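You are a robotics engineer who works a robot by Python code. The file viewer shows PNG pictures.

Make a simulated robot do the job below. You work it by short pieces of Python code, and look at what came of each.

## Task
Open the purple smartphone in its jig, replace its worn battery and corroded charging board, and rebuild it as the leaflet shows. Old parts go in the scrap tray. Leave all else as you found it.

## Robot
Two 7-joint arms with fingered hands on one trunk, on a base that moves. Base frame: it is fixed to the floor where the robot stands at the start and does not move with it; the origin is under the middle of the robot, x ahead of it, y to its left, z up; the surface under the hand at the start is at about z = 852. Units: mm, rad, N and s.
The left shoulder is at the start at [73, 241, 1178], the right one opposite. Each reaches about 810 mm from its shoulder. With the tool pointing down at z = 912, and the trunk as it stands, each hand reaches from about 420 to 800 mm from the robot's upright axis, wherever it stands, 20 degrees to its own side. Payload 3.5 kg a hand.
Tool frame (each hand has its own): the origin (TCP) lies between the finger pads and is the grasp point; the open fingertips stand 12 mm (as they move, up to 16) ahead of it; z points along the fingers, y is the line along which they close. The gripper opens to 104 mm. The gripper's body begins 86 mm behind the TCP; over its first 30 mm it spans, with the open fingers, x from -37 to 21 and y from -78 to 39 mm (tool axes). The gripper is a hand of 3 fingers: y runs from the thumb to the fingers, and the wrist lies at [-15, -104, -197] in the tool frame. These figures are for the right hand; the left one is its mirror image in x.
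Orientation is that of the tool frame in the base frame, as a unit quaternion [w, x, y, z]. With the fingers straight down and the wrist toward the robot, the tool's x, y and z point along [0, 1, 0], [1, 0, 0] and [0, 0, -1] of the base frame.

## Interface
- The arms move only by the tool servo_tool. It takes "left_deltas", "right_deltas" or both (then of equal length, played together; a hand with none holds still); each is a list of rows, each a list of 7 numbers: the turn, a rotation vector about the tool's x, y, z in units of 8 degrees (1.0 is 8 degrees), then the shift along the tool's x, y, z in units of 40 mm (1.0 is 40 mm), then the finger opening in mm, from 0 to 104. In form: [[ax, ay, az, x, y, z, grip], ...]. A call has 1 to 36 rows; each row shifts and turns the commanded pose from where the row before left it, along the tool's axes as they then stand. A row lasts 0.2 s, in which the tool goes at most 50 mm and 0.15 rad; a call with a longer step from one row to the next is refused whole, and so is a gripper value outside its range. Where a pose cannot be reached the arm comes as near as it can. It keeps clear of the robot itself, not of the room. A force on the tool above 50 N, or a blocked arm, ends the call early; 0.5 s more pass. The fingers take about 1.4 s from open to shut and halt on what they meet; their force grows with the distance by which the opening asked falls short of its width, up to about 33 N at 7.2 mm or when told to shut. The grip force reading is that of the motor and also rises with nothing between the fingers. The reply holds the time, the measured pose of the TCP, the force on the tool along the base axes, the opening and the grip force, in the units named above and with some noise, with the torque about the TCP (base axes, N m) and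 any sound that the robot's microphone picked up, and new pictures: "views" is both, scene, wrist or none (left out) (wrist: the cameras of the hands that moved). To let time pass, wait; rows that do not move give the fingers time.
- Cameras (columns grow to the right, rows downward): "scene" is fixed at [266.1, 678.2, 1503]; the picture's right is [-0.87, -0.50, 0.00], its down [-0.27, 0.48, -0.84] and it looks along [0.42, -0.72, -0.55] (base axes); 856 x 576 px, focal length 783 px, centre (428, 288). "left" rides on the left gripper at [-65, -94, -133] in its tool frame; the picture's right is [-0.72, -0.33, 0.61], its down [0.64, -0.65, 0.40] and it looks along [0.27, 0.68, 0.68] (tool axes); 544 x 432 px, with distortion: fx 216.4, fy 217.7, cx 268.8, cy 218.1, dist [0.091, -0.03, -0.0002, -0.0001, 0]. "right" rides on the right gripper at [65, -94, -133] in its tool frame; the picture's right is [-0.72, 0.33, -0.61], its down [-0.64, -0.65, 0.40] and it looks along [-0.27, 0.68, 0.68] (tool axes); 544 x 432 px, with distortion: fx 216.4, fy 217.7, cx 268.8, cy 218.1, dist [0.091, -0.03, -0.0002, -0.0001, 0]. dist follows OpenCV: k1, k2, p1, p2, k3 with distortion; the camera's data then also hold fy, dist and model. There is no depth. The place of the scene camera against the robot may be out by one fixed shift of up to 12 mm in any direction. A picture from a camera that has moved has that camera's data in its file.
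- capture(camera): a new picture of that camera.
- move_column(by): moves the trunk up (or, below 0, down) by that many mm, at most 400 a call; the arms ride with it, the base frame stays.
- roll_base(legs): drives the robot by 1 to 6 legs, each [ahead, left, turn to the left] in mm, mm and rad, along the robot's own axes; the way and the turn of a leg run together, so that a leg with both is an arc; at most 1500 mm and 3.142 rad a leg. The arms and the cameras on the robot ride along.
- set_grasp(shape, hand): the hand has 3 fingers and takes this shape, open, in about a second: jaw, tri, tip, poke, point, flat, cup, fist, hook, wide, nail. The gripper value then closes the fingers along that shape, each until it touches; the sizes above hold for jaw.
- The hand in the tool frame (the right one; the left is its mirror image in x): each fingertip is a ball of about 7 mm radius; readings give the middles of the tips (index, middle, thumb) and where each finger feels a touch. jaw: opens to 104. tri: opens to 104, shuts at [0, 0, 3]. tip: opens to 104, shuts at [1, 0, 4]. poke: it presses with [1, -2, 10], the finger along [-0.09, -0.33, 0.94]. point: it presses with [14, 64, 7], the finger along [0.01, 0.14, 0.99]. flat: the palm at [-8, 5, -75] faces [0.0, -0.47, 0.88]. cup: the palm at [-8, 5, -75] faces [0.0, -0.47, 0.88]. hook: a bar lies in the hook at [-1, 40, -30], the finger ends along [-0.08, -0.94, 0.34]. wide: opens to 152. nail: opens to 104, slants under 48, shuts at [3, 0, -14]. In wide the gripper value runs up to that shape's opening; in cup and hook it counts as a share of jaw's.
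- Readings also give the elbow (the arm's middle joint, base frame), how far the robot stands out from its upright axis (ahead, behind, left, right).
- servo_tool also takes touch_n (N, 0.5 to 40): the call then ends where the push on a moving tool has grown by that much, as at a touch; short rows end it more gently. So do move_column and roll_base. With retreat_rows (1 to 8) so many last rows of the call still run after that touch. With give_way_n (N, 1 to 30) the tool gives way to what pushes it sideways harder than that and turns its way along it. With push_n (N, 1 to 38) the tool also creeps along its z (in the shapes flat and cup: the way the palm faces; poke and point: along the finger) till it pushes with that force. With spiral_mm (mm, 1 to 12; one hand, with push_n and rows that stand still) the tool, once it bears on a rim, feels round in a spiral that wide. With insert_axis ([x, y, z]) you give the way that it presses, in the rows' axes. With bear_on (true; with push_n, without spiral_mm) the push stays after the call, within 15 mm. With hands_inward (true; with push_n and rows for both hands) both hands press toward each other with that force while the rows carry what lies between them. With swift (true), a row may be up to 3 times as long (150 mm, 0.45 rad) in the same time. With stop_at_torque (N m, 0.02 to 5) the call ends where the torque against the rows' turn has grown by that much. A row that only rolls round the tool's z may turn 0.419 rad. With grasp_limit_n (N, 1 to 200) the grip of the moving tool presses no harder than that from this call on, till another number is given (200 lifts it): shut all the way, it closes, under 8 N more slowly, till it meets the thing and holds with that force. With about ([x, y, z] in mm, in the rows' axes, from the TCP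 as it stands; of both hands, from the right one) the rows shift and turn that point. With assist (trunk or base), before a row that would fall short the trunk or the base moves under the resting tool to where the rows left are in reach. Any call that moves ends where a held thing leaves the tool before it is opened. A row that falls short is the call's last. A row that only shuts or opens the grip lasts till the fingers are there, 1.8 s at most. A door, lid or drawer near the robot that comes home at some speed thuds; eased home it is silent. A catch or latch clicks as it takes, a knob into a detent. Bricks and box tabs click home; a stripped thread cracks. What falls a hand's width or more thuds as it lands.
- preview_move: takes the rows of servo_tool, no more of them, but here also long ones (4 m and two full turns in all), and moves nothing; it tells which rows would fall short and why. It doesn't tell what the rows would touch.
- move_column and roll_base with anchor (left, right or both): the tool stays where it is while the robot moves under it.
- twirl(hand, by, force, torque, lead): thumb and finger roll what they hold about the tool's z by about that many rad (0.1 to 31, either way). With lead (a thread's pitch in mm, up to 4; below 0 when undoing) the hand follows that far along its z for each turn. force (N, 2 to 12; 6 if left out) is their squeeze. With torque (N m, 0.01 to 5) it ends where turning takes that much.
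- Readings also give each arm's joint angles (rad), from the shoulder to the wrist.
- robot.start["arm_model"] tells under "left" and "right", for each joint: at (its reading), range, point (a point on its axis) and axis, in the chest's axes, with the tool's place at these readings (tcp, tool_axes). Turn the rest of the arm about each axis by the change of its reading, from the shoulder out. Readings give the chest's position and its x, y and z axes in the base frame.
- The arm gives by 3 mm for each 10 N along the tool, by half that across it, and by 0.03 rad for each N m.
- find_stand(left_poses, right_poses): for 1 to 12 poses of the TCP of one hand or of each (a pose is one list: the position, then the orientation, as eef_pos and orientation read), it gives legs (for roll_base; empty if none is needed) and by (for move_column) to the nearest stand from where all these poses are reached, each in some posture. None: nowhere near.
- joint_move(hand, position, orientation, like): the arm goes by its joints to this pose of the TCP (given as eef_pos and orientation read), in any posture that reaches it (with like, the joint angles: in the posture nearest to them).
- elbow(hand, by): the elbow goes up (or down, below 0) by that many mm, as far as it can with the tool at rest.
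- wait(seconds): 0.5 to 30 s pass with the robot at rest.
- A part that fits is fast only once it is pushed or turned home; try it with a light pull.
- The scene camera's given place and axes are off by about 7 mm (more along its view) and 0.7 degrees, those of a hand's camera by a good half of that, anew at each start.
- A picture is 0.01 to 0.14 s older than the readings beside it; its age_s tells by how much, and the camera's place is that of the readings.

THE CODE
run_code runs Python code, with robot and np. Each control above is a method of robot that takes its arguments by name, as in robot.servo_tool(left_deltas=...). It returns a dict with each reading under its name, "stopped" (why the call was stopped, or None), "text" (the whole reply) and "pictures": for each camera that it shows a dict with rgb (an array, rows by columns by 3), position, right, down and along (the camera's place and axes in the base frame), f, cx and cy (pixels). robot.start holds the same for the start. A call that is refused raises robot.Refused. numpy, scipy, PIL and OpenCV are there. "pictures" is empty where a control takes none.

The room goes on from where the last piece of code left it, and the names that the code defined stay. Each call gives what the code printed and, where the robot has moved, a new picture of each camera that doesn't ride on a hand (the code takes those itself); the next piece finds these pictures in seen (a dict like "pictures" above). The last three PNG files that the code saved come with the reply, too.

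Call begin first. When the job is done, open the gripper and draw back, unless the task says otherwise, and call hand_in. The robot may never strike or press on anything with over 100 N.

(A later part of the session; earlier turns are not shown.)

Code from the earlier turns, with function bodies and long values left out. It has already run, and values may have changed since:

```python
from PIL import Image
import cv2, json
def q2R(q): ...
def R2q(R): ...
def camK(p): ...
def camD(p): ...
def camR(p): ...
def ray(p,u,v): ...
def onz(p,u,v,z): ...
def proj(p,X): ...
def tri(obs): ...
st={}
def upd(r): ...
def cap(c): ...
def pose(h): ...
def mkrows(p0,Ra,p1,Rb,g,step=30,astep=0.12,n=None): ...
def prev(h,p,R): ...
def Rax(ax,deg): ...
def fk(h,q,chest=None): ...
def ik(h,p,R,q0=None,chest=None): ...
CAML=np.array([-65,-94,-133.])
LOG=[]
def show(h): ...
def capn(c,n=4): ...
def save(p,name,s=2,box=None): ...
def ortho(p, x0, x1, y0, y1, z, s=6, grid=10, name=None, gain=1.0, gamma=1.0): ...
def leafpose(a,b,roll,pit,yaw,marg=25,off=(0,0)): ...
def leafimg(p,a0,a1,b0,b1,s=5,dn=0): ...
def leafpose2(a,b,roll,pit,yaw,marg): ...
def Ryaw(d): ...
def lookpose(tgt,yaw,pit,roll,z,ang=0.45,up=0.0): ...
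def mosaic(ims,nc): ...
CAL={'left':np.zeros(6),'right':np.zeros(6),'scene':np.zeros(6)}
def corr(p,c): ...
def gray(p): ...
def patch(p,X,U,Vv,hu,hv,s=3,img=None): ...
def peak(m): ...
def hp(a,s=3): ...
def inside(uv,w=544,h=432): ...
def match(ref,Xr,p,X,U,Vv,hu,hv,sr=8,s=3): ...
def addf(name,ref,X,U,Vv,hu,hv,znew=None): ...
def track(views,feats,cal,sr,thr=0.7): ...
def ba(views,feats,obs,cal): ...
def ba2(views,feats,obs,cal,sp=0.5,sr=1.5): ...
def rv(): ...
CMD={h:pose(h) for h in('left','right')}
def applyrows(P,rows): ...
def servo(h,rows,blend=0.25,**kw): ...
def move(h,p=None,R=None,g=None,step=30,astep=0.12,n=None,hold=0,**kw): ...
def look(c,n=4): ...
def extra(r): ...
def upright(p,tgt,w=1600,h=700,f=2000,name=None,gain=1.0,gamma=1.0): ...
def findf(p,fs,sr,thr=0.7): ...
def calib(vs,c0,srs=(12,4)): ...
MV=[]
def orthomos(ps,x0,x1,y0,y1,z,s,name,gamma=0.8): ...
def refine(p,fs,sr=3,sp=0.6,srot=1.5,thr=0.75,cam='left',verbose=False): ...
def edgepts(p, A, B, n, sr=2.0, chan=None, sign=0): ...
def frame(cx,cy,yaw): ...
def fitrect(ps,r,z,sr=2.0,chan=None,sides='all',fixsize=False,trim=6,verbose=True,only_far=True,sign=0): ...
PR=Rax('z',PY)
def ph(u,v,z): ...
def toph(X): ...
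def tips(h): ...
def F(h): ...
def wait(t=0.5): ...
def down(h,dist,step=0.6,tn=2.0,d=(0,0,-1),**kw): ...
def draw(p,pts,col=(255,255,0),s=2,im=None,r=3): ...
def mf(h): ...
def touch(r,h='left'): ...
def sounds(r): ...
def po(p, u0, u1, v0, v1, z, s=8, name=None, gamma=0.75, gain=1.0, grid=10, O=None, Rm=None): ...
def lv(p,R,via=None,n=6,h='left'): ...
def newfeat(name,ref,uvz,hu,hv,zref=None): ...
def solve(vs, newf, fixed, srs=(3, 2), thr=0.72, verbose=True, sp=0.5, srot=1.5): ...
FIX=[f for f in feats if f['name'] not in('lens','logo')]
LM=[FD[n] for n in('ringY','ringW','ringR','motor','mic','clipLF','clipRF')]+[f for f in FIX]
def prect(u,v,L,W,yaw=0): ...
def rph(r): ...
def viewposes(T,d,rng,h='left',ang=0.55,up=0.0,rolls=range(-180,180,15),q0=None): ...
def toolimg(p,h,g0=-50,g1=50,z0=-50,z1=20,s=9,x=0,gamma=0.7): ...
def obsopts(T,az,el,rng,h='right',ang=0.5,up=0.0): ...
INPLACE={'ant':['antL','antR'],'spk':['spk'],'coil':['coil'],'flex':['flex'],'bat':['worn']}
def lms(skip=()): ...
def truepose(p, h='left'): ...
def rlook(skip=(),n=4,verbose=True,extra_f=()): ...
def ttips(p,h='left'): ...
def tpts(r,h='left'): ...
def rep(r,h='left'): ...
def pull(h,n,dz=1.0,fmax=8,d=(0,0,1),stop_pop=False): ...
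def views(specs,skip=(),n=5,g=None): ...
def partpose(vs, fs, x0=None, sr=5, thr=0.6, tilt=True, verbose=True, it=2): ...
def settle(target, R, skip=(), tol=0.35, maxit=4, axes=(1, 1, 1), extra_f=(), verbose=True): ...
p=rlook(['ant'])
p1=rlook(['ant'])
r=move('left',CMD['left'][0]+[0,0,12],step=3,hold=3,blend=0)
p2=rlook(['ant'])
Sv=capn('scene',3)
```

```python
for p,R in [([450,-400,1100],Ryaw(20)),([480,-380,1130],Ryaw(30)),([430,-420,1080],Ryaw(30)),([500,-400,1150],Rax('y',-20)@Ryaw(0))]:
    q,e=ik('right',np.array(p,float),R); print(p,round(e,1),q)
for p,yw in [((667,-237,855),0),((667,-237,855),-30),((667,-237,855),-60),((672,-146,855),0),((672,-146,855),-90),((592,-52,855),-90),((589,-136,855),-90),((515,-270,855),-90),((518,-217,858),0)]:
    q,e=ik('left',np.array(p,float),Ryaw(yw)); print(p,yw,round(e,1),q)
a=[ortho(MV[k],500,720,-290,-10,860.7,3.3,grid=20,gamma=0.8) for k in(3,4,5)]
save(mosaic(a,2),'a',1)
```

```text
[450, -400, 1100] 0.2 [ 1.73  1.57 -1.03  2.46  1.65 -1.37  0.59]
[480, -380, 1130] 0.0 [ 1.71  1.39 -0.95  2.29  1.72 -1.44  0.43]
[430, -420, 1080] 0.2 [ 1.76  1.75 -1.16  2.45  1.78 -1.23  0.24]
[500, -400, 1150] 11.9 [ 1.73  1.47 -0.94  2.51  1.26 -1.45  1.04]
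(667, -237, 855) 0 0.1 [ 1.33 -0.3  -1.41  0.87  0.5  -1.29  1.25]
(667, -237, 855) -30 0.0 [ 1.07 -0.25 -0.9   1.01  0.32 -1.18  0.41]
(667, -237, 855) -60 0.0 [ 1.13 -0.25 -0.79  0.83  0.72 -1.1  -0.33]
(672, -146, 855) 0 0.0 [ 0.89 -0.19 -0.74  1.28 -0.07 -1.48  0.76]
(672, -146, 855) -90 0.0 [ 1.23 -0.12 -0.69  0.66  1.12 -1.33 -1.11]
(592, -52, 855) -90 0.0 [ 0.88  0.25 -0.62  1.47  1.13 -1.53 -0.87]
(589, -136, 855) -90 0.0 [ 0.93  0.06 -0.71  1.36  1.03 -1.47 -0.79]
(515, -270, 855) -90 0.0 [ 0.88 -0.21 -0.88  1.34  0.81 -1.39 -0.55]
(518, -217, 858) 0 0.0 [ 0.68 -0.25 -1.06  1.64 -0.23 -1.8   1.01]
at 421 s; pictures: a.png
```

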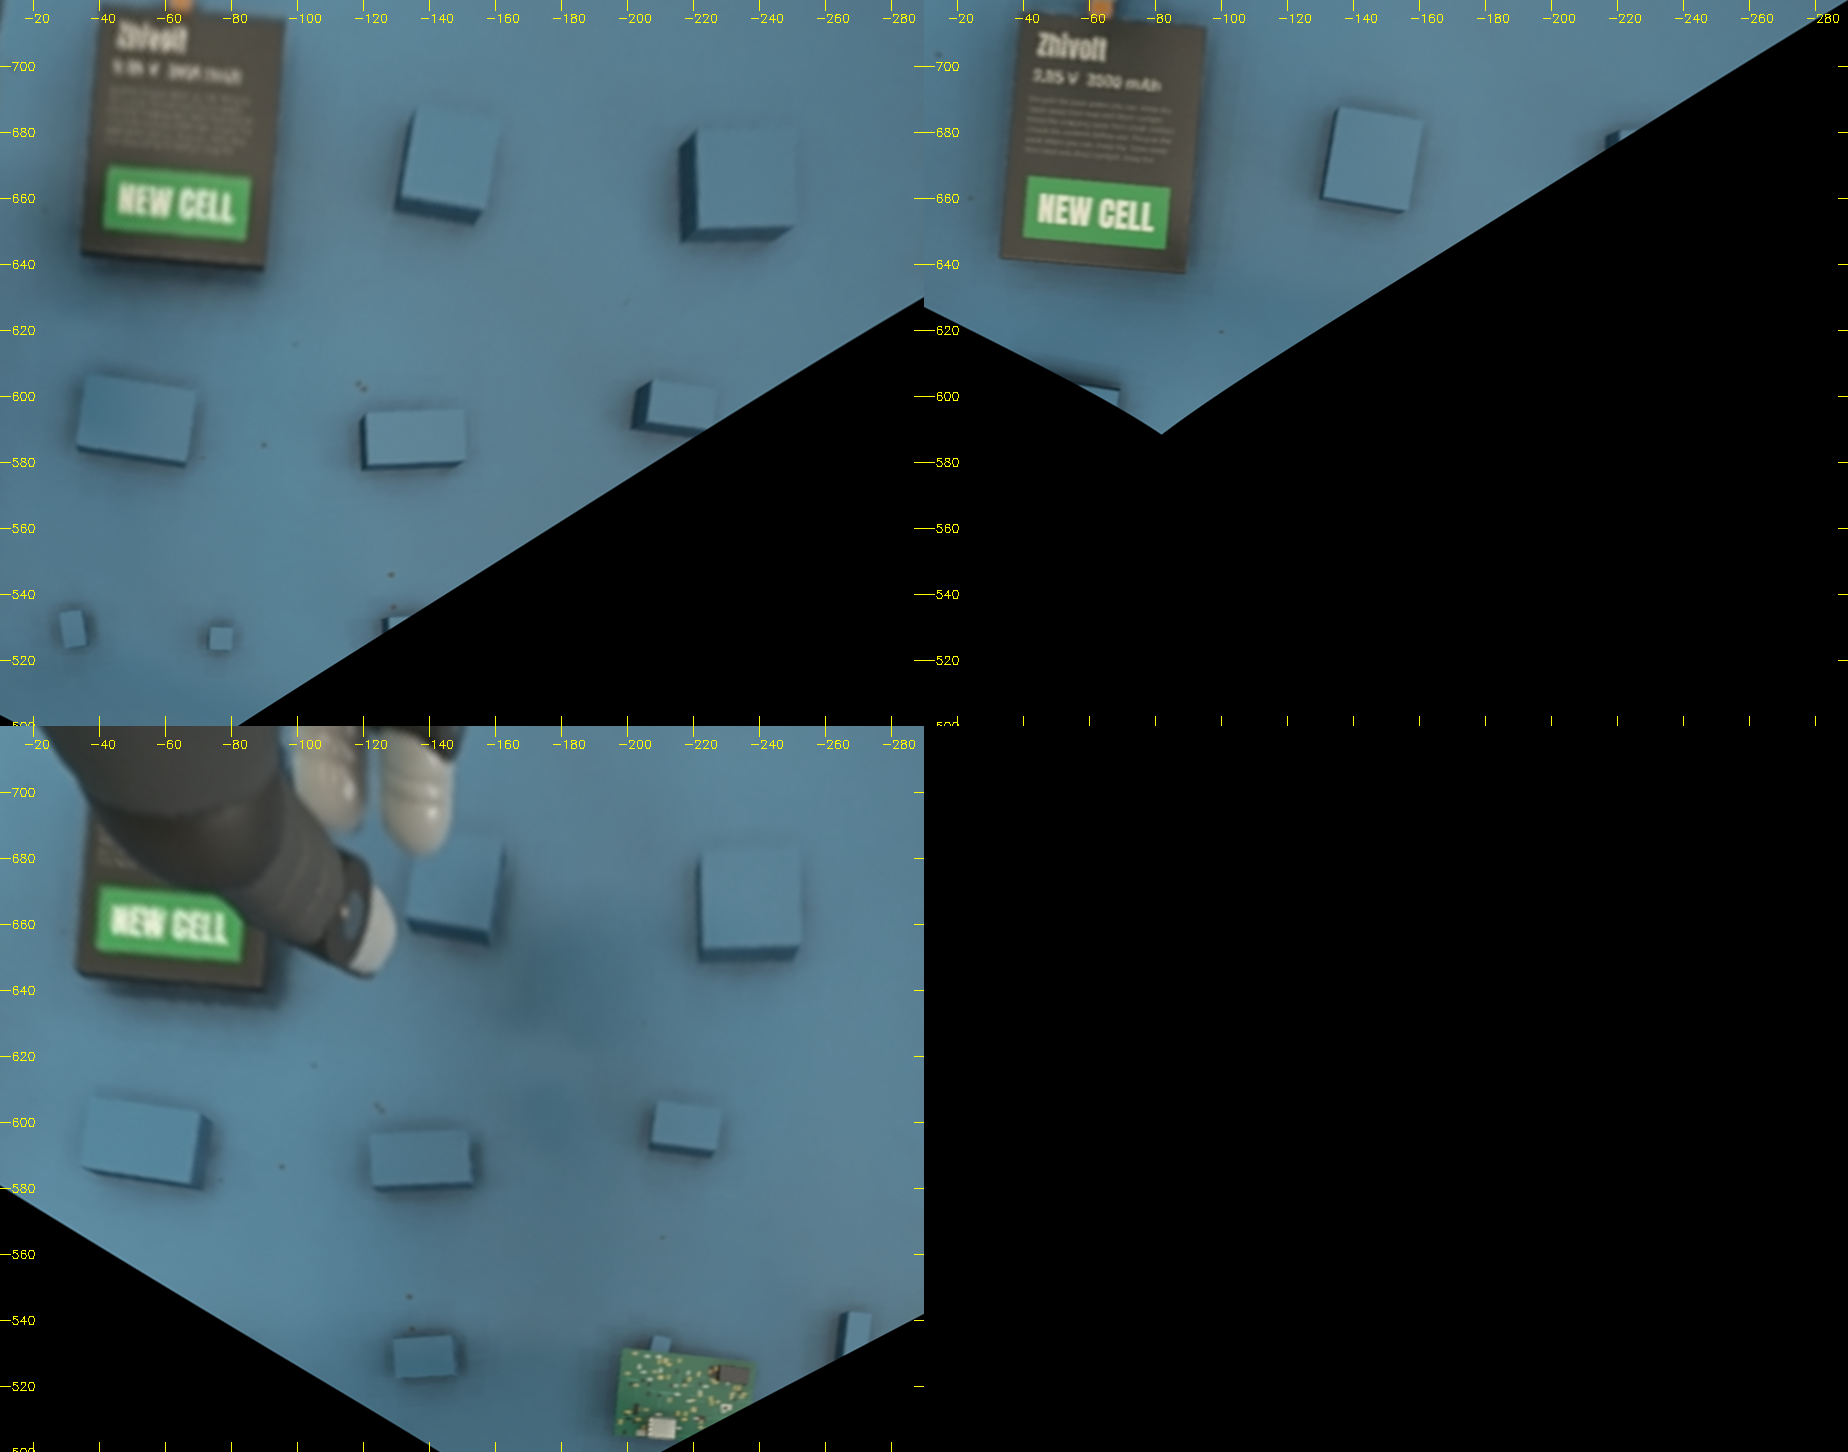

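```python
move('right',[480,-380,1130],Ryaw(30),hold=1); show('right')
RB=Ryaw(-25); tB=np.array([667.5,-236.5,0])-RB@np.array([13.7,-1,0])
r=move('left',[615,-20,897],Ryaw(-70),step=10,astep=0.06,blend=0); 
r=move('left',[tB[0],tB[1],890],RB,step=10,astep=0.06,hold=2,blend=0); rep(r)
r=move('left',[tB[0],tB[1],863],step=4,hold=2); rep(r); show('left')
p=look('left'); upright(p,[667,-236,862],w=1200,h=900,f=1800,name='a',gamma=0.75);
```

```text
right pos [479.5, -379.0, 1128.1] q [-0.001, 0.497, 0.867, -0.002] F [0.0, -0.7, -0.8] M [0.02, -0.03, 0.01] gap 10.0 gf 0.1 tips [[3.0, 12.6, -14.8], [-9.4, -4.2, -46.7], [3.6, -13.6, -15.1]] j [1.644, 1.374, -0.873, 2.292, 1.716, -1.457, 0.436]
STOPPED: stopped in row 13 (left hand): the held thing left the tool; the commanded pose is now the measured one
[  68.54 -181.25  893.6 ] F [-1.4  0.1 -0.9] gap 29.0 gf 10.5 [] []
[ 100.88 -307.93  861.7 ] F [ 0.2 -0.1 -0.4] gap 24.5 gf 0.1 [] []
left pos [660.9, -249.6, 861.7] q [-0.001, 0.939, 0.345, -0.002] F [0.6, 0.4, -0.5] M [-0.02, 0.03, -0.01] gap 24.5 gf 0.1 tips [[-1.8, 19.2, -12.6], [9.6, -4.2, -48.9], [-1.5, -19.6, -15.0]] j [1.381, -0.141, -1.417, 0.913, 1.058, -0.89, 0.218]
at 435 s; pictures: scene, a.png
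```

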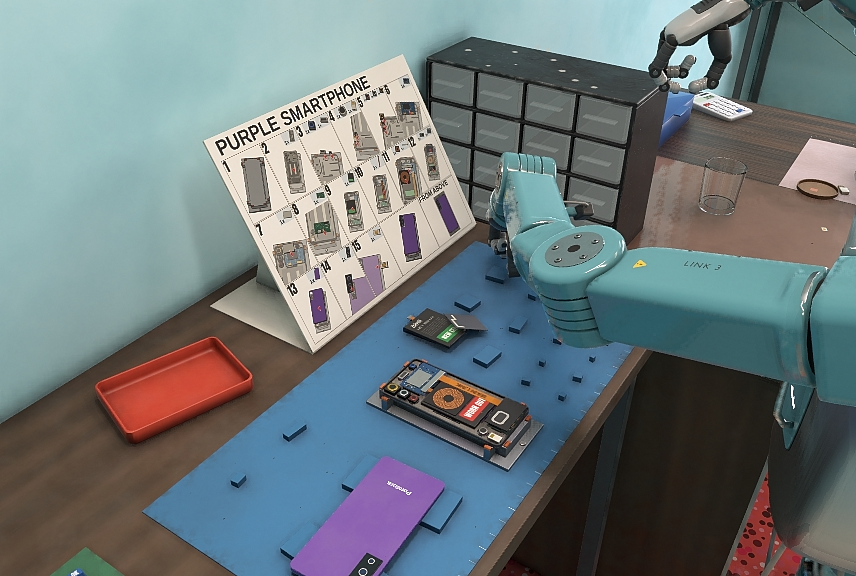

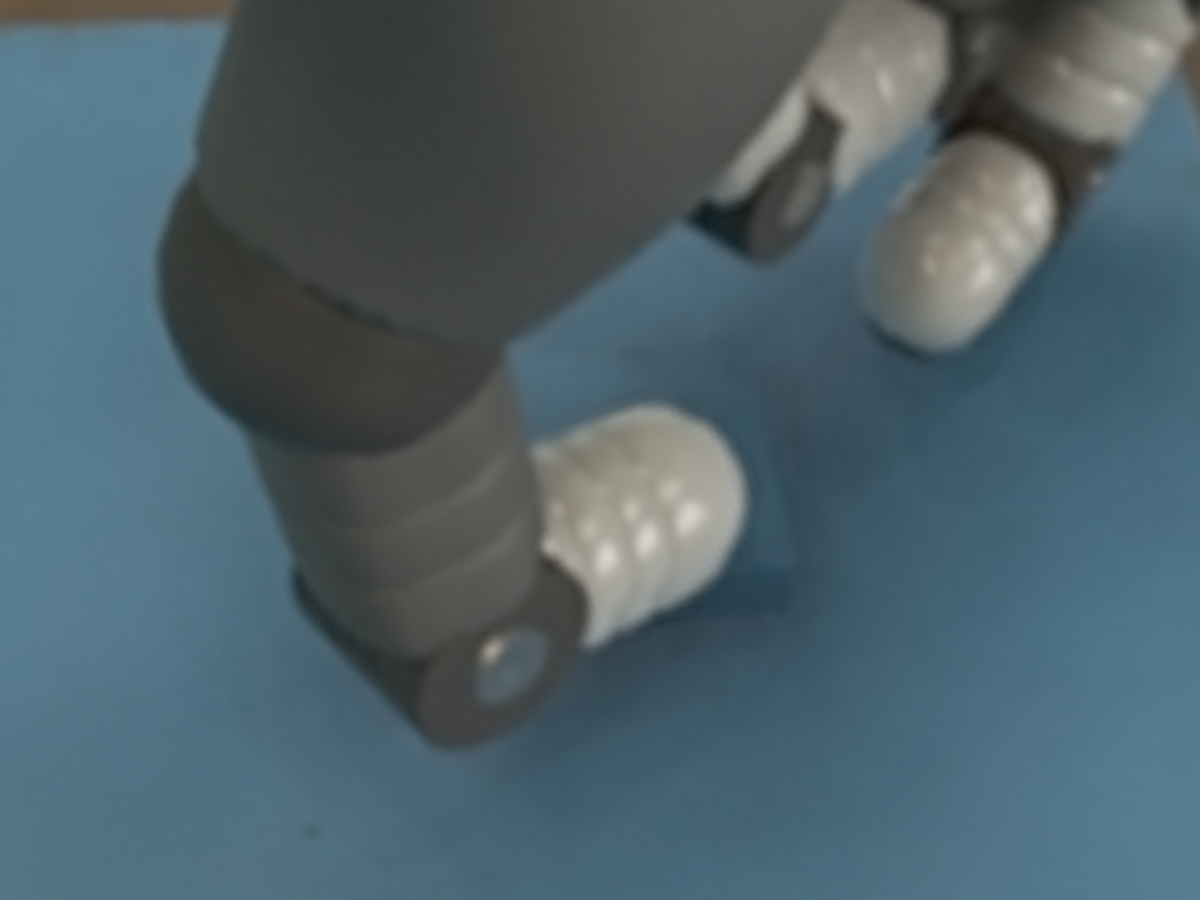

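```python
print(LOG[-2][-400:])
move('left',CMD['left'][0]+[0,0,50],step=12,hold=1)
LM=[f for f in LM if f['name'] not in('newcell','zhi')]; NB=[f for f in FIX if f['name'] in('newcell','zhi')]
INPLACE.pop('ant')
Tp=np.array([645,-105,860])
W=views([(Tp,-10,0,0,905,.6,-.2),(Tp,-70,0,0,905,.5,-.1),(Tp,-20,30,0,900,.35,0)],g=20)
save(np.hstack([ortho(w,590,730,-170,-20,862,6,gamma=0.75) for w in W[:2]]),'a',1)
upright(W[2],Tp,w=1400,h=800,f=2400,name='b',gamma=0.75); partpose(W,NB);
```

```text
out the tool's z of: [1.222, -1.745]
trunk travel left (down, up): [-275.0, 479.0]
robot x, y, heading: [90.3, -105.3, -0.001]
stands out: [592.0, 240.0, 328.0, 601.0]
chest position: [143.7, -105.1, 1182.1]
chest axes: [[0.989, 0.0015, -0.1481], [-0.0015, 1.0, -0.0001], [0.1481, 0.0003, 0.989]]
stopped in row 13 (left hand): the held thing left the tool; the commanded pose is now the measured one
offset [-0.29  0.3  -0.56  0.19 -1.69 -0.  ] n 4 rms 0.2 ncc [0.98 0.63 0.98 0.9 ]
at 446 s; pictures: scene, a.png, b.png
```

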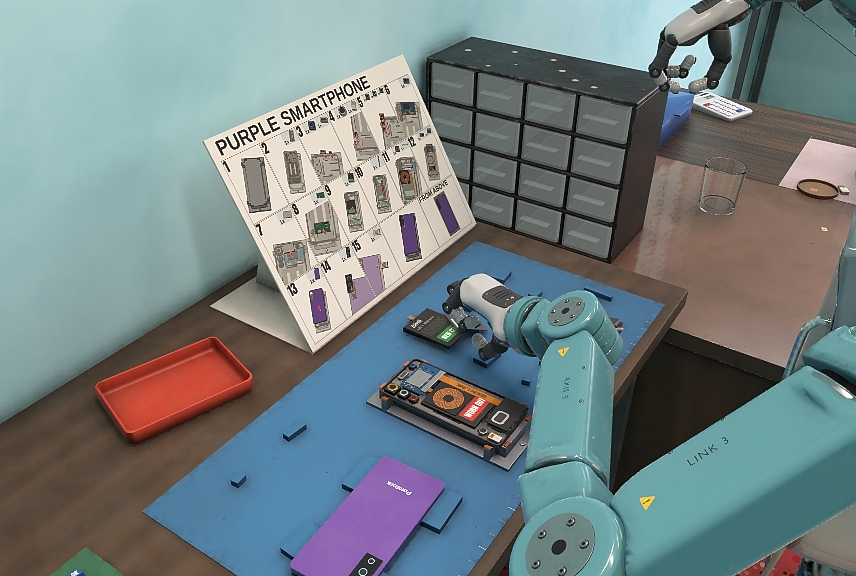

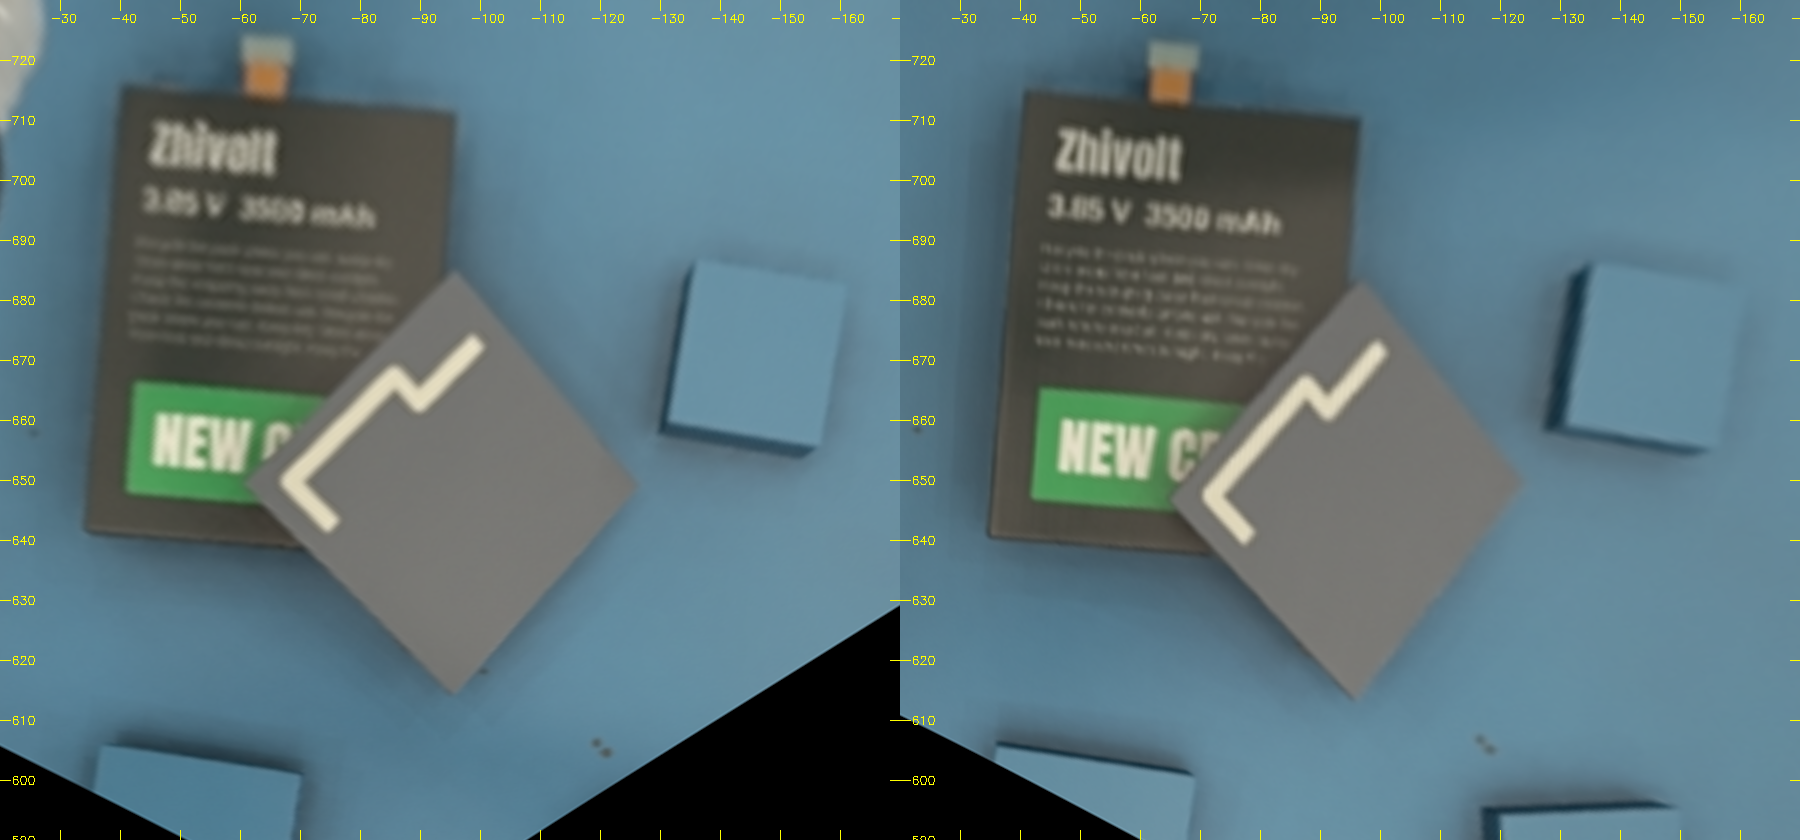

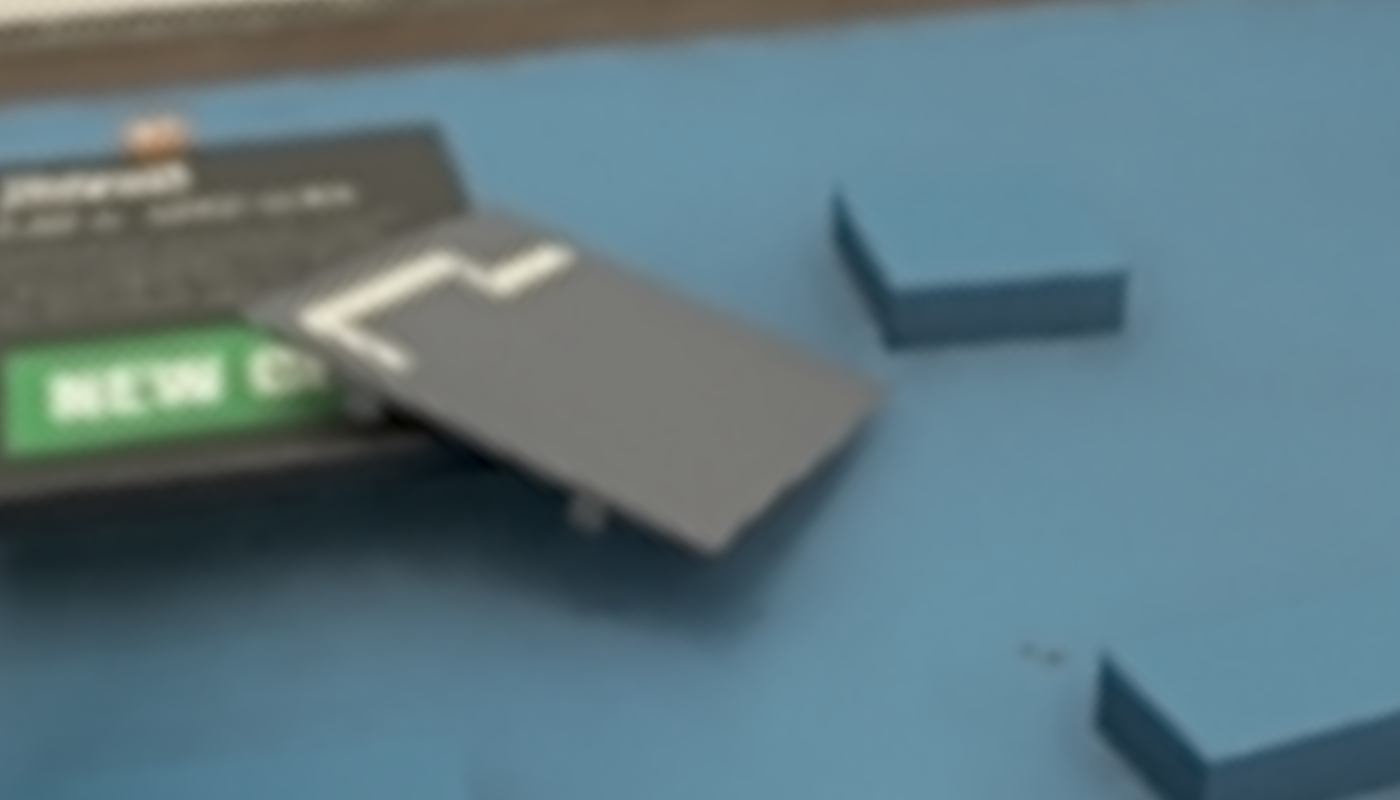

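```python
up2=upright(W[2],Tp,w=1400,h=800,f=2400)
def o2uv(p,x,y,z): return proj(p,np.array([x,y,z]))
cs={}
for nm,a,b,c in [('FR',(685.0,-95.8),(683.3,-96.7),(487,205)),('FL',(649.5,-60.8),(647.2,-65.2),(243,318)),('NR',(649,-126.3),(649.7,-124.2),(888,392)),('NL',(614.3,-95.8),(613.3,-95.8),(713,553))]:
    X,e=tri([(W[0],*o2uv(W[0],*a,862)),(W[1],*o2uv(W[1],*b,862)),(up2,*c)]); cs[nm]=X; print(nm,X,e)
Cc=np.mean(list(cs.values()),0); uu=(cs['FR']+cs['FL']-cs['NR']-cs['NL'])/2; vv=(cs['FL']+cs['NL']-cs['FR']-cs['NR'])/2
print(Cc,uu,np.linalg.norm(uu),vv,np.linalg.norm(vv)); nn=np.cross(uu,vv);nn/=np.linalg.norm(nn); print(nn,np.degrees(np.arccos(nn[2])))
```

```text
FR [682.59 -95.16 866.13] [0.67, 0.59, 0.69]
FL [645.88 -63.   875.45] [0.2, 0.19, 0.07]
NR [ 650.91 -127.81  853.92] [0.23, 0.36, 0.51]
NL [613.85 -95.39 863.44] [0.51, 0.44, 0.3]
[648.31 -95.34 864.73] [31.85 32.52 12.11] 47.10399855660186 [-36.88  32.29   9.42] 49.91696213929109
[-0.04 -0.32  0.95] 18.640526609890795
at 446 s; pictures: none, as the robot has not moved
```

```python
ua=uu/np.linalg.norm(uu); va=np.cross(nn,ua)
Rg=np.array([np.cross(ua,-nn),ua,-nn]).T
Tg=Cc+va*3-nn*9.0-Rg[:,0]*1.3
print(Rg,Tg,ik('right',Tg,Rg),ik('right',Tg+nn*40,Rg)[1])
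d=-va.copy(); d[2]-=0.08
for o in viewposes(Cc,d,150,'left',ang=0.65,rolls=range(-180,180,10)): print(o[0],o[1],o[2][:,2],np.round(o[3:5],2),o[5],'cam',o[1]+o[2]@CAML)
```

```text
[[-0.74  0.68  0.04]
 [ 0.65  0.69  0.32]
 [ 0.19  0.26 -0.95]] [647.38 -91.38 856.53] (array([ 1.11,  0.45, -1.23,  1.51,  1.06, -0.66,  0.2 ]), 0.008136250457612383) 0.007170853693457726
-60 [612.98 -77.29 765.3 ] [ 0.39 -0.89 -0.26] [0.64 0.85] [457.25  48.34 865.47] cam [539.91   0.41 904.49]
-50 [625.25 -63.35 765.21] [ 0.38 -0.87 -0.33] [0.67 0.77] [464.15  57.09 863.23] cam [539.91   0.41 904.49]
-40 [637.99 -50.19 768.22] [ 0.38 -0.84 -0.39] [0.7 0.7] [471.61  65.67 862.89] cam [539.91   0.41 904.49]
-30 [650.81 -38.18 774.25] [ 0.39 -0.8  -0.45] [0.72 0.63] [479.38  73.82 864.46] cam [539.91   0.41 904.49]
-20 [663.31 -27.71 783.12] [ 0.41 -0.76 -0.51] [0.74 0.6 ] [487.24  81.3  867.89] cam [539.91   0.41 904.49]
-10 [675.13 -19.08 794.55] [ 0.43 -0.71 -0.55] [0.76 0.64] [494.94  87.86 873.08] cam [539.91   0.41 904.49]
0 [685.89 -12.56 808.2 ] [ 0.46 -0.66 -0.59] [0.78 0.68] [502.25  93.33 879.86] cam [539.91   0.41 904.49]
10 [695.28  -8.35 823.66] [ 0.5  -0.61 -0.62] [0.79 0.72] [508.95  97.52 888.04] cam [539.91   0.41 904.49]
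20 [703.    -6.58 840.45] [ 0.54 -0.55 -0.63] [0.81 0.75] [514.84 100.32 897.37] cam [539.91   0.41 904.49]
30 [708.83  -7.29 858.06] [ 0.59 -0.5  -0.64] [0.82 0.79] [519.73 101.63 907.55] cam [539.91   0.41 904.49]
40 [712.59 -10.48 875.97] [ 0.64 -0.45 -0.63] [0.84 0.82] [523.48 101.41 918.29] cam [539.91   0.41 904.49]
50 [714.15 -16.03 893.61] [ 0.69 -0.4  -0.61] [0.86 0.84] [525.98  99.69 929.26] cam [539.91   0.41 904.49]
60 [713.49 -23.79 910.47] [ 0.74 -0.36 -0.57] [0.87 0.86] [527.14  96.49 940.12] cam [539.91   0.41 904.49]
70 [710.6  -33.51 926.02] [ 0.78 -0.32 -0.53] [0.84 0.88] [526.93  91.93 950.54] cam [539.91   0.41 904.49]
80 [705.59 -44.9  939.8 ] [ 0.82 -0.3  -0.48] [0.81 0.88] [525.36  86.14 960.21] cam [539.91   0.41 904.49]
90 [698.6  -57.62 951.38] [ 0.86 -0.28 -0.42] [0.78 0.88] [522.47  79.3  968.83] cam [539.91   0.41 904.49]
100 [689.85 -71.28 960.42] [ 0.89 -0.27 -0.36] [0.75 0.87] [518.36  71.61 976.14] cam [539.91   0.41 904.49]
110 [679.6  -85.46 966.63] [ 0.92 -0.27 -0.29] [0.72 0.85] [513.15  63.3  981.92] cam [539.91   0.41 904.49]
120 [668.17 -99.73 969.83] [ 0.93 -0.28 -0.23] [0.69 0.83] [506.99  54.64 985.99] cam [539.91   0.41 904.49]
at 446 s; pictures: none, as the robot has not moved
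```

```python
def spheres(h,p,R,g):
    s=1 if h=='right' else -1
    L=[(0,g/2+7,-14,8),(0,g/2+25,-20,9),(0,g/4+38,-42,10),(0,42,-65,12),(-12*s,15,-32,16),(0,15,-85,32),(0,-g/2-7,-14,8),(0,-g/2-28,-22,10),(0,-g/4-38,-45,13),(0,-42,-75,24),(-5*s,-25,-115,38),(-10*s,-65,-155,42),(65*s,-94,-133,22),(-15*s,-104,-197,52)]
    L=np.array(L,float); return np.array(p)+L[:,:3]@R.T,L[:,3]
def clear(pl,Rl,gl,pr,Rr,gr):
    a,ra=spheres('left',pl,Rl,gl);b,rb=spheres('right',pr,Rr,gr)
    return float((np.linalg.norm(a[:,None]-b[None],axis=2)-ra[:,None]-rb[None]).min())
def lowest(h,p,R,g):
    a,ra=spheres(h,p,R,g); return (a[:,2]-ra).round(0)
opts=viewposes(Cc,d,160,'left',ang=0.72,rolls=[40,50,60])
for o in opts: print(o[0],o[1],clear(o[1],o[2],10,Tg,Rg,48),clear(o[1],o[2],10,Tg+[0,0,30],Rg,48),lowest('left',o[1],o[2],10))
print(lowest('right',Tg,Rg,48))
```

```text
40 [707.81   1.45 900.05] 57.070489365477286 55.974242520438494 [910. 927. 947. 960. 914. 929. 890. 876. 880. 885. 908. 894. 885. 876.]
50 [707.14  -6.92 918.37] 54.6275789917307 47.85230522895411 [928. 945. 965. 977. 933. 945. 908. 893. 896. 900. 922. 906. 885. 887.]
60 [704.06 -17.43 935.29] 48.72675893975028 38.46906018976139 [944. 961. 980. 991. 950. 958. 924. 908. 910. 913. 934. 917. 885. 896.]
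[870. 879. 899. 917. 872. 909. 854. 854. 873. 893. 920. 943. 949. 962.]
at 446 s; pictures: none, as the robot has not moved
```

```python
class Halt(Exception): pass
def go(h,*a,**k):
    r=move(h,*a,**k)
    if r['stopped']: raise Halt(r['stopped'])
    return r
o=opts[1]
go('left',o[1]+[-10,40,50],o[2],g=10); go('left',o[1],step=12,touch_n=4,hold=2)
OB=refine(look('left'),lms()+NB,verbose=True)
go('right',[560,-200,1020],Ryaw(35),g=48); go('right',Tg+nn*60,Rg,hold=2); go('right',Tg+nn*14,step=8,hold=3); show('right')
def obs(T,f=3000,name='a',w=1500,h=750,n=4,tips_of='right'):
    p=look('left',n)
    if 'd' in OB and np.linalg.norm(p['eef'][0]-OB['eef'][0])<0.6: p=corr(p,CAL['left']+OB['d'])
    vp=upright(p,T,w=w,h=h,f=f,gamma=0.7); im=vp['rgb'].copy()
    for t in tips(tips_of)[[0,2]]:
        u,v=proj(vp,t); cv2.circle(im,(int(u),int(v)),4,(255,0,0),1)
    if name: Image.fromarray(im).save(name+'.png')
    return im
obs(Cc+[0,0,5]); 
pr=refine(look('right'),lms()+NB,cam='right',verbose=True); upright(pr,Cc,w=1000,h=800,f=1700,name='b',gamma=0.8); print(truepose(pr,'right')[0]-pose('right')[0])
```

```text
['14', 'p14', 'p8', 'newcell', 'zhi'] d [ 0.03 -0.86 -0.42 -0.02  0.8   0.36] rms 0.07541845693704177
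right pos [647.1, -96.1, 871.1] q [-0.044, 0.36, 0.919, 0.156] F [-1.8, 0.0, -0.6] M [-0.01, 0.06, 0.02] gap 48.3 gf 0.0 tips [[1.2, 30.6, -14.0], [-9.4, -4.2, -46.7], [0.8, -32.5, -14.7]] j [1.175, 0.476, -1.276, 1.543, 1.094, -0.658, 0.239]
['13', 'p7', 'coil', 'flex', 'worn'] d [ 0.19 -0.47  0.31 -0.98  0.22  0.42] rms 0.09101102607869208
[0.33 0.57 0.33]
at 457 s; pictures: scene, a.png, b.png
```

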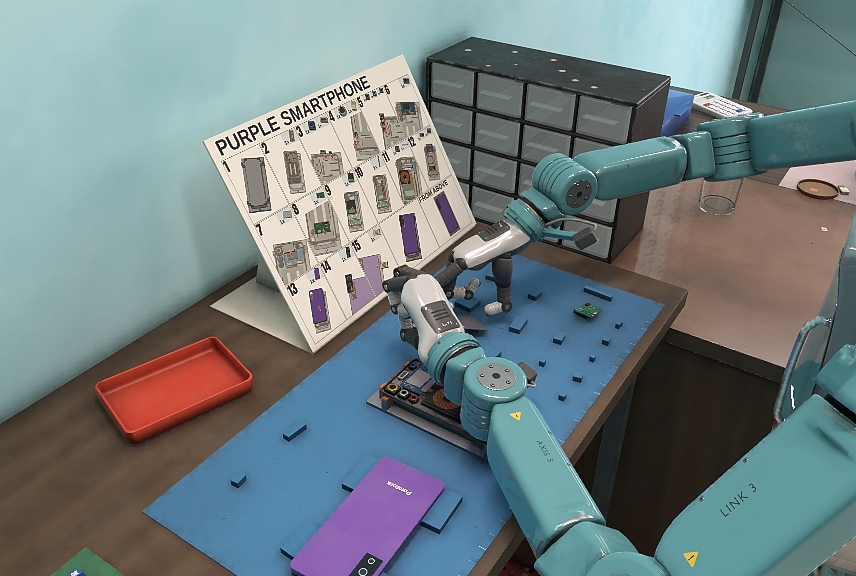

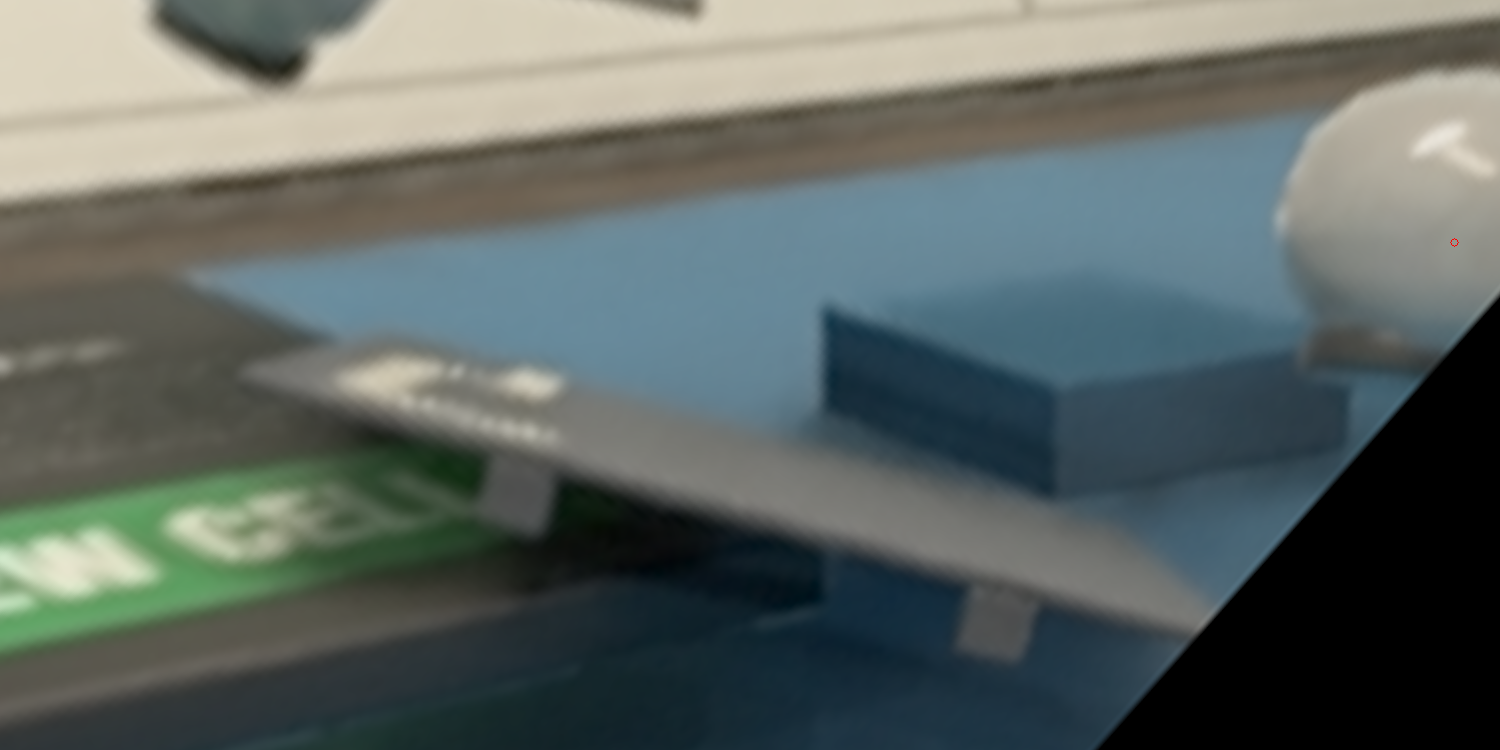

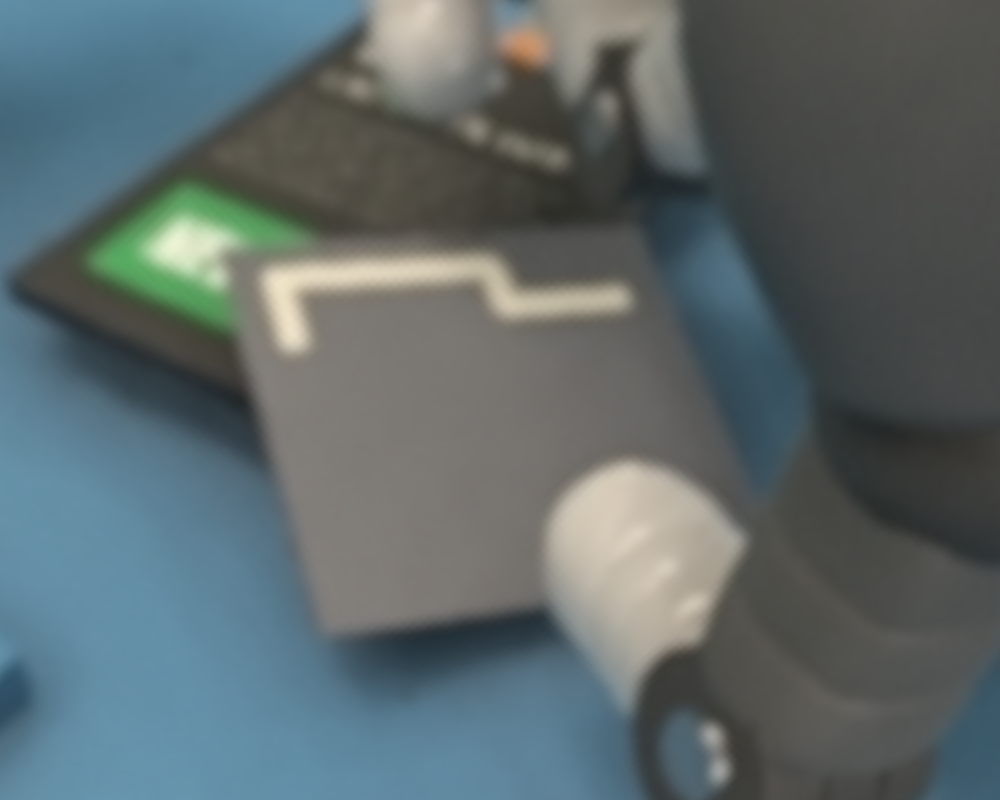

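```python
o=viewposes(Cc,d,160,'left',ang=0.56,rolls=[50])[0]; print(clear(o[1],o[2],10,Tg,Rg,48),clear(o[1],o[2],10,Tg+[0,0,20],Rg,48),lowest('left',o[1],o[2],10))
go('left',o[1],o[2],step=8,touch_n=4,hold=2); OB=refine(look('left'),lms()+NB,verbose=True)
go('right',Tg+nn*5,step=3,hold=2)
r=move('right',Tg,step=0.6,touch_n=2); r=move('right',hold=3); print(pose('right')[0]-Tg,touch(r,'right'),r['right_mean force'])
obs(Cc+[0,0,5],f=2300);
```

```text
39.368312024731615 42.64682915191128 [881. 896. 917. 931. 883. 905. 863. 852. 858. 866. 889. 881. 885. 870.]
STOPPED: stopped in row 6 (left hand): the force on the tool changed by as much as was asked; the commanded pose now lies on the row's line, as far along as the tool got
Traceback (most recent call last):
  File "code57", line 3, in <module>
    go('left',o[1],o[2],step=8,touch_n=4,hold=2); OB=refine(look('left'),lms()+NB,verbose=True)
    ~~^^^^^^^^^^^^^^^^^^^^^^^^^^^^^^^^^^^^^^^^^^
  File "code56", line 5, in go
    if r['stopped']: raise Halt(r['stopped'])
                     ^^^^^^^^^^^^^^^^^^^^^^^^
Halt: stopped in row 6 (left hand): the force on the tool changed by as much as was asked; the commanded pose now lies on the row's line, as far along as the tool got
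at 459 s; pictures: scene
```

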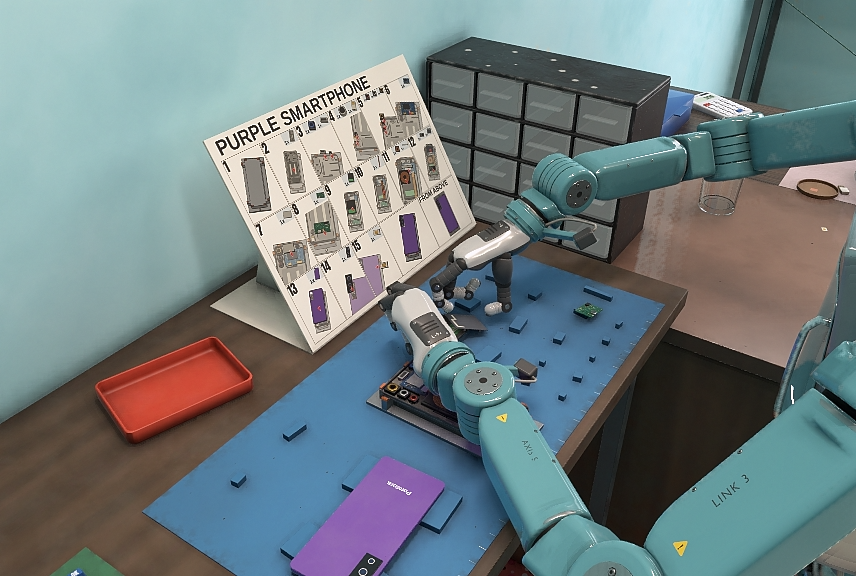

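```python
print([l for l in LOG[-1].split('\n') if l.startswith(('left_ft','left_touch','left_mom','left_eef','heard'))])
a,ra=spheres('left',*pose('left'),10); print([(toph(x).round(0),r_) for x,r_ in zip(a,ra)][5:])
go('left',CMD['left'][0]+[0,0,25],step=8,hold=1)
opts=[o for o in viewposes(Cc,d,160,'left',ang=0.56,rolls=range(50,130,5)) if lowest('left',o[1],o[2],10)[:12].min()>897]
for o in opts[:4]: print(o[0],o[1],clear(o[1],o[2],10,Tg,Rg,48),clear(o[1],o[2],10,Tg+[0,0,20],Rg,48),lowest('left',o[1],o[2],10))
```

```text
['left_eef_pos: [706.1, -10.1, 889.6]', 'left_ft_force: [0.5, -0.9, 1.9]', 'left_moment: [0.07, 0.1, -0.03]', 'left_touch: [-, -, [5.8, -53.1, -47.3]]']
[(array([ 82., -35., 954.]), np.float64(32.0)), (array([114., -59., 889.]), np.float64(8.0)), (array([ 95., -52., 878.]), np.float64(10.0)), (array([ 75., -42., 887.]), np.float64(13.0)), (array([ 54., -30., 904.]), np.float64(24.0)), (array([ 39., -13., 941.]), np.float64(38.0)), (array([-11.,  13., 935.]), np.float64(42.0)), (array([-44., -59., 909.]), np.float64(22.0)), (array([-62.,  40., 931.]), np.float64(52.0))]
85 [700.72 -40.95 922.44] 24.957026999109978 14.28389419814701 [932. 948. 967. 979. 940. 951. 913. 900. 905. 910. 933. 924. 885. 910.]
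90 [698.53 -45.97 928.57] 21.406041690650355 10.675007843679264 [937. 953. 971. 983. 946. 954. 920. 907. 911. 915. 938. 929. 885. 915.]
95 [695.9  -51.31 934.25] 17.51307656996771 6.520185497654889 [942. 957. 975. 986. 951. 958. 925. 913. 916. 920. 942. 933. 885. 920.]
100 [692.83 -56.92 939.41] 11.554371837147876 2.0454820730588352 [946. 961. 978. 988. 956. 960. 930. 918. 922. 925. 945. 937. 885. 924.]
at 460 s; pictures: scene
```

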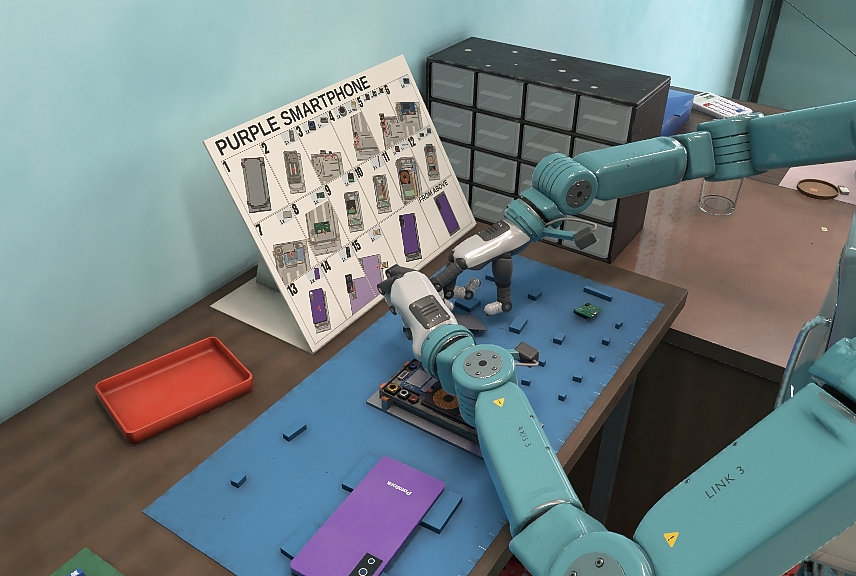

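```python
o=viewposes(Cc,d,160,'left',ang=0.72,rolls=[50])[0]
pl=o[1]-ua*np.array([1,1,0])*16+va*np.array([1,1,0])*8+[0,0,2]
print(clear(pl,o[2],10,Tg,Rg,48),clear(pl,o[2],10,Tg+[0,0,20],Rg,48),lowest('left',pl,o[2],10))
go('left',pl+[0,0,6],o[2],step=8,touch_n=3); go('left',pl,step=3,touch_n=3,hold=2); OB=refine(look('left'),lms()+NB,verbose=True)
go('right',Tg+nn*5,step=3,hold=2)
r=move('right',Tg,step=0.6,touch_n=2); r=move('right',hold=3); print(pose('right')[0]-Tg,touch(r,'right'),r['right_mean force'])
obs(Cc+[0,0,5],f=2300);
```

```text
47.648471553344905 41.63898529390448 [930. 947. 967. 979. 935. 947. 910. 895. 898. 902. 924. 908. 887. 889.]
['14', 'p14', 'p8'] d [ 0.39  0.37 -0.17  0.76 -0.58  0.23] rms 0.0689942849155578
[0.62 1.48 0.57] None [0.12, 0.25, 0.07]
at 467 s; pictures: scene, a.png
```

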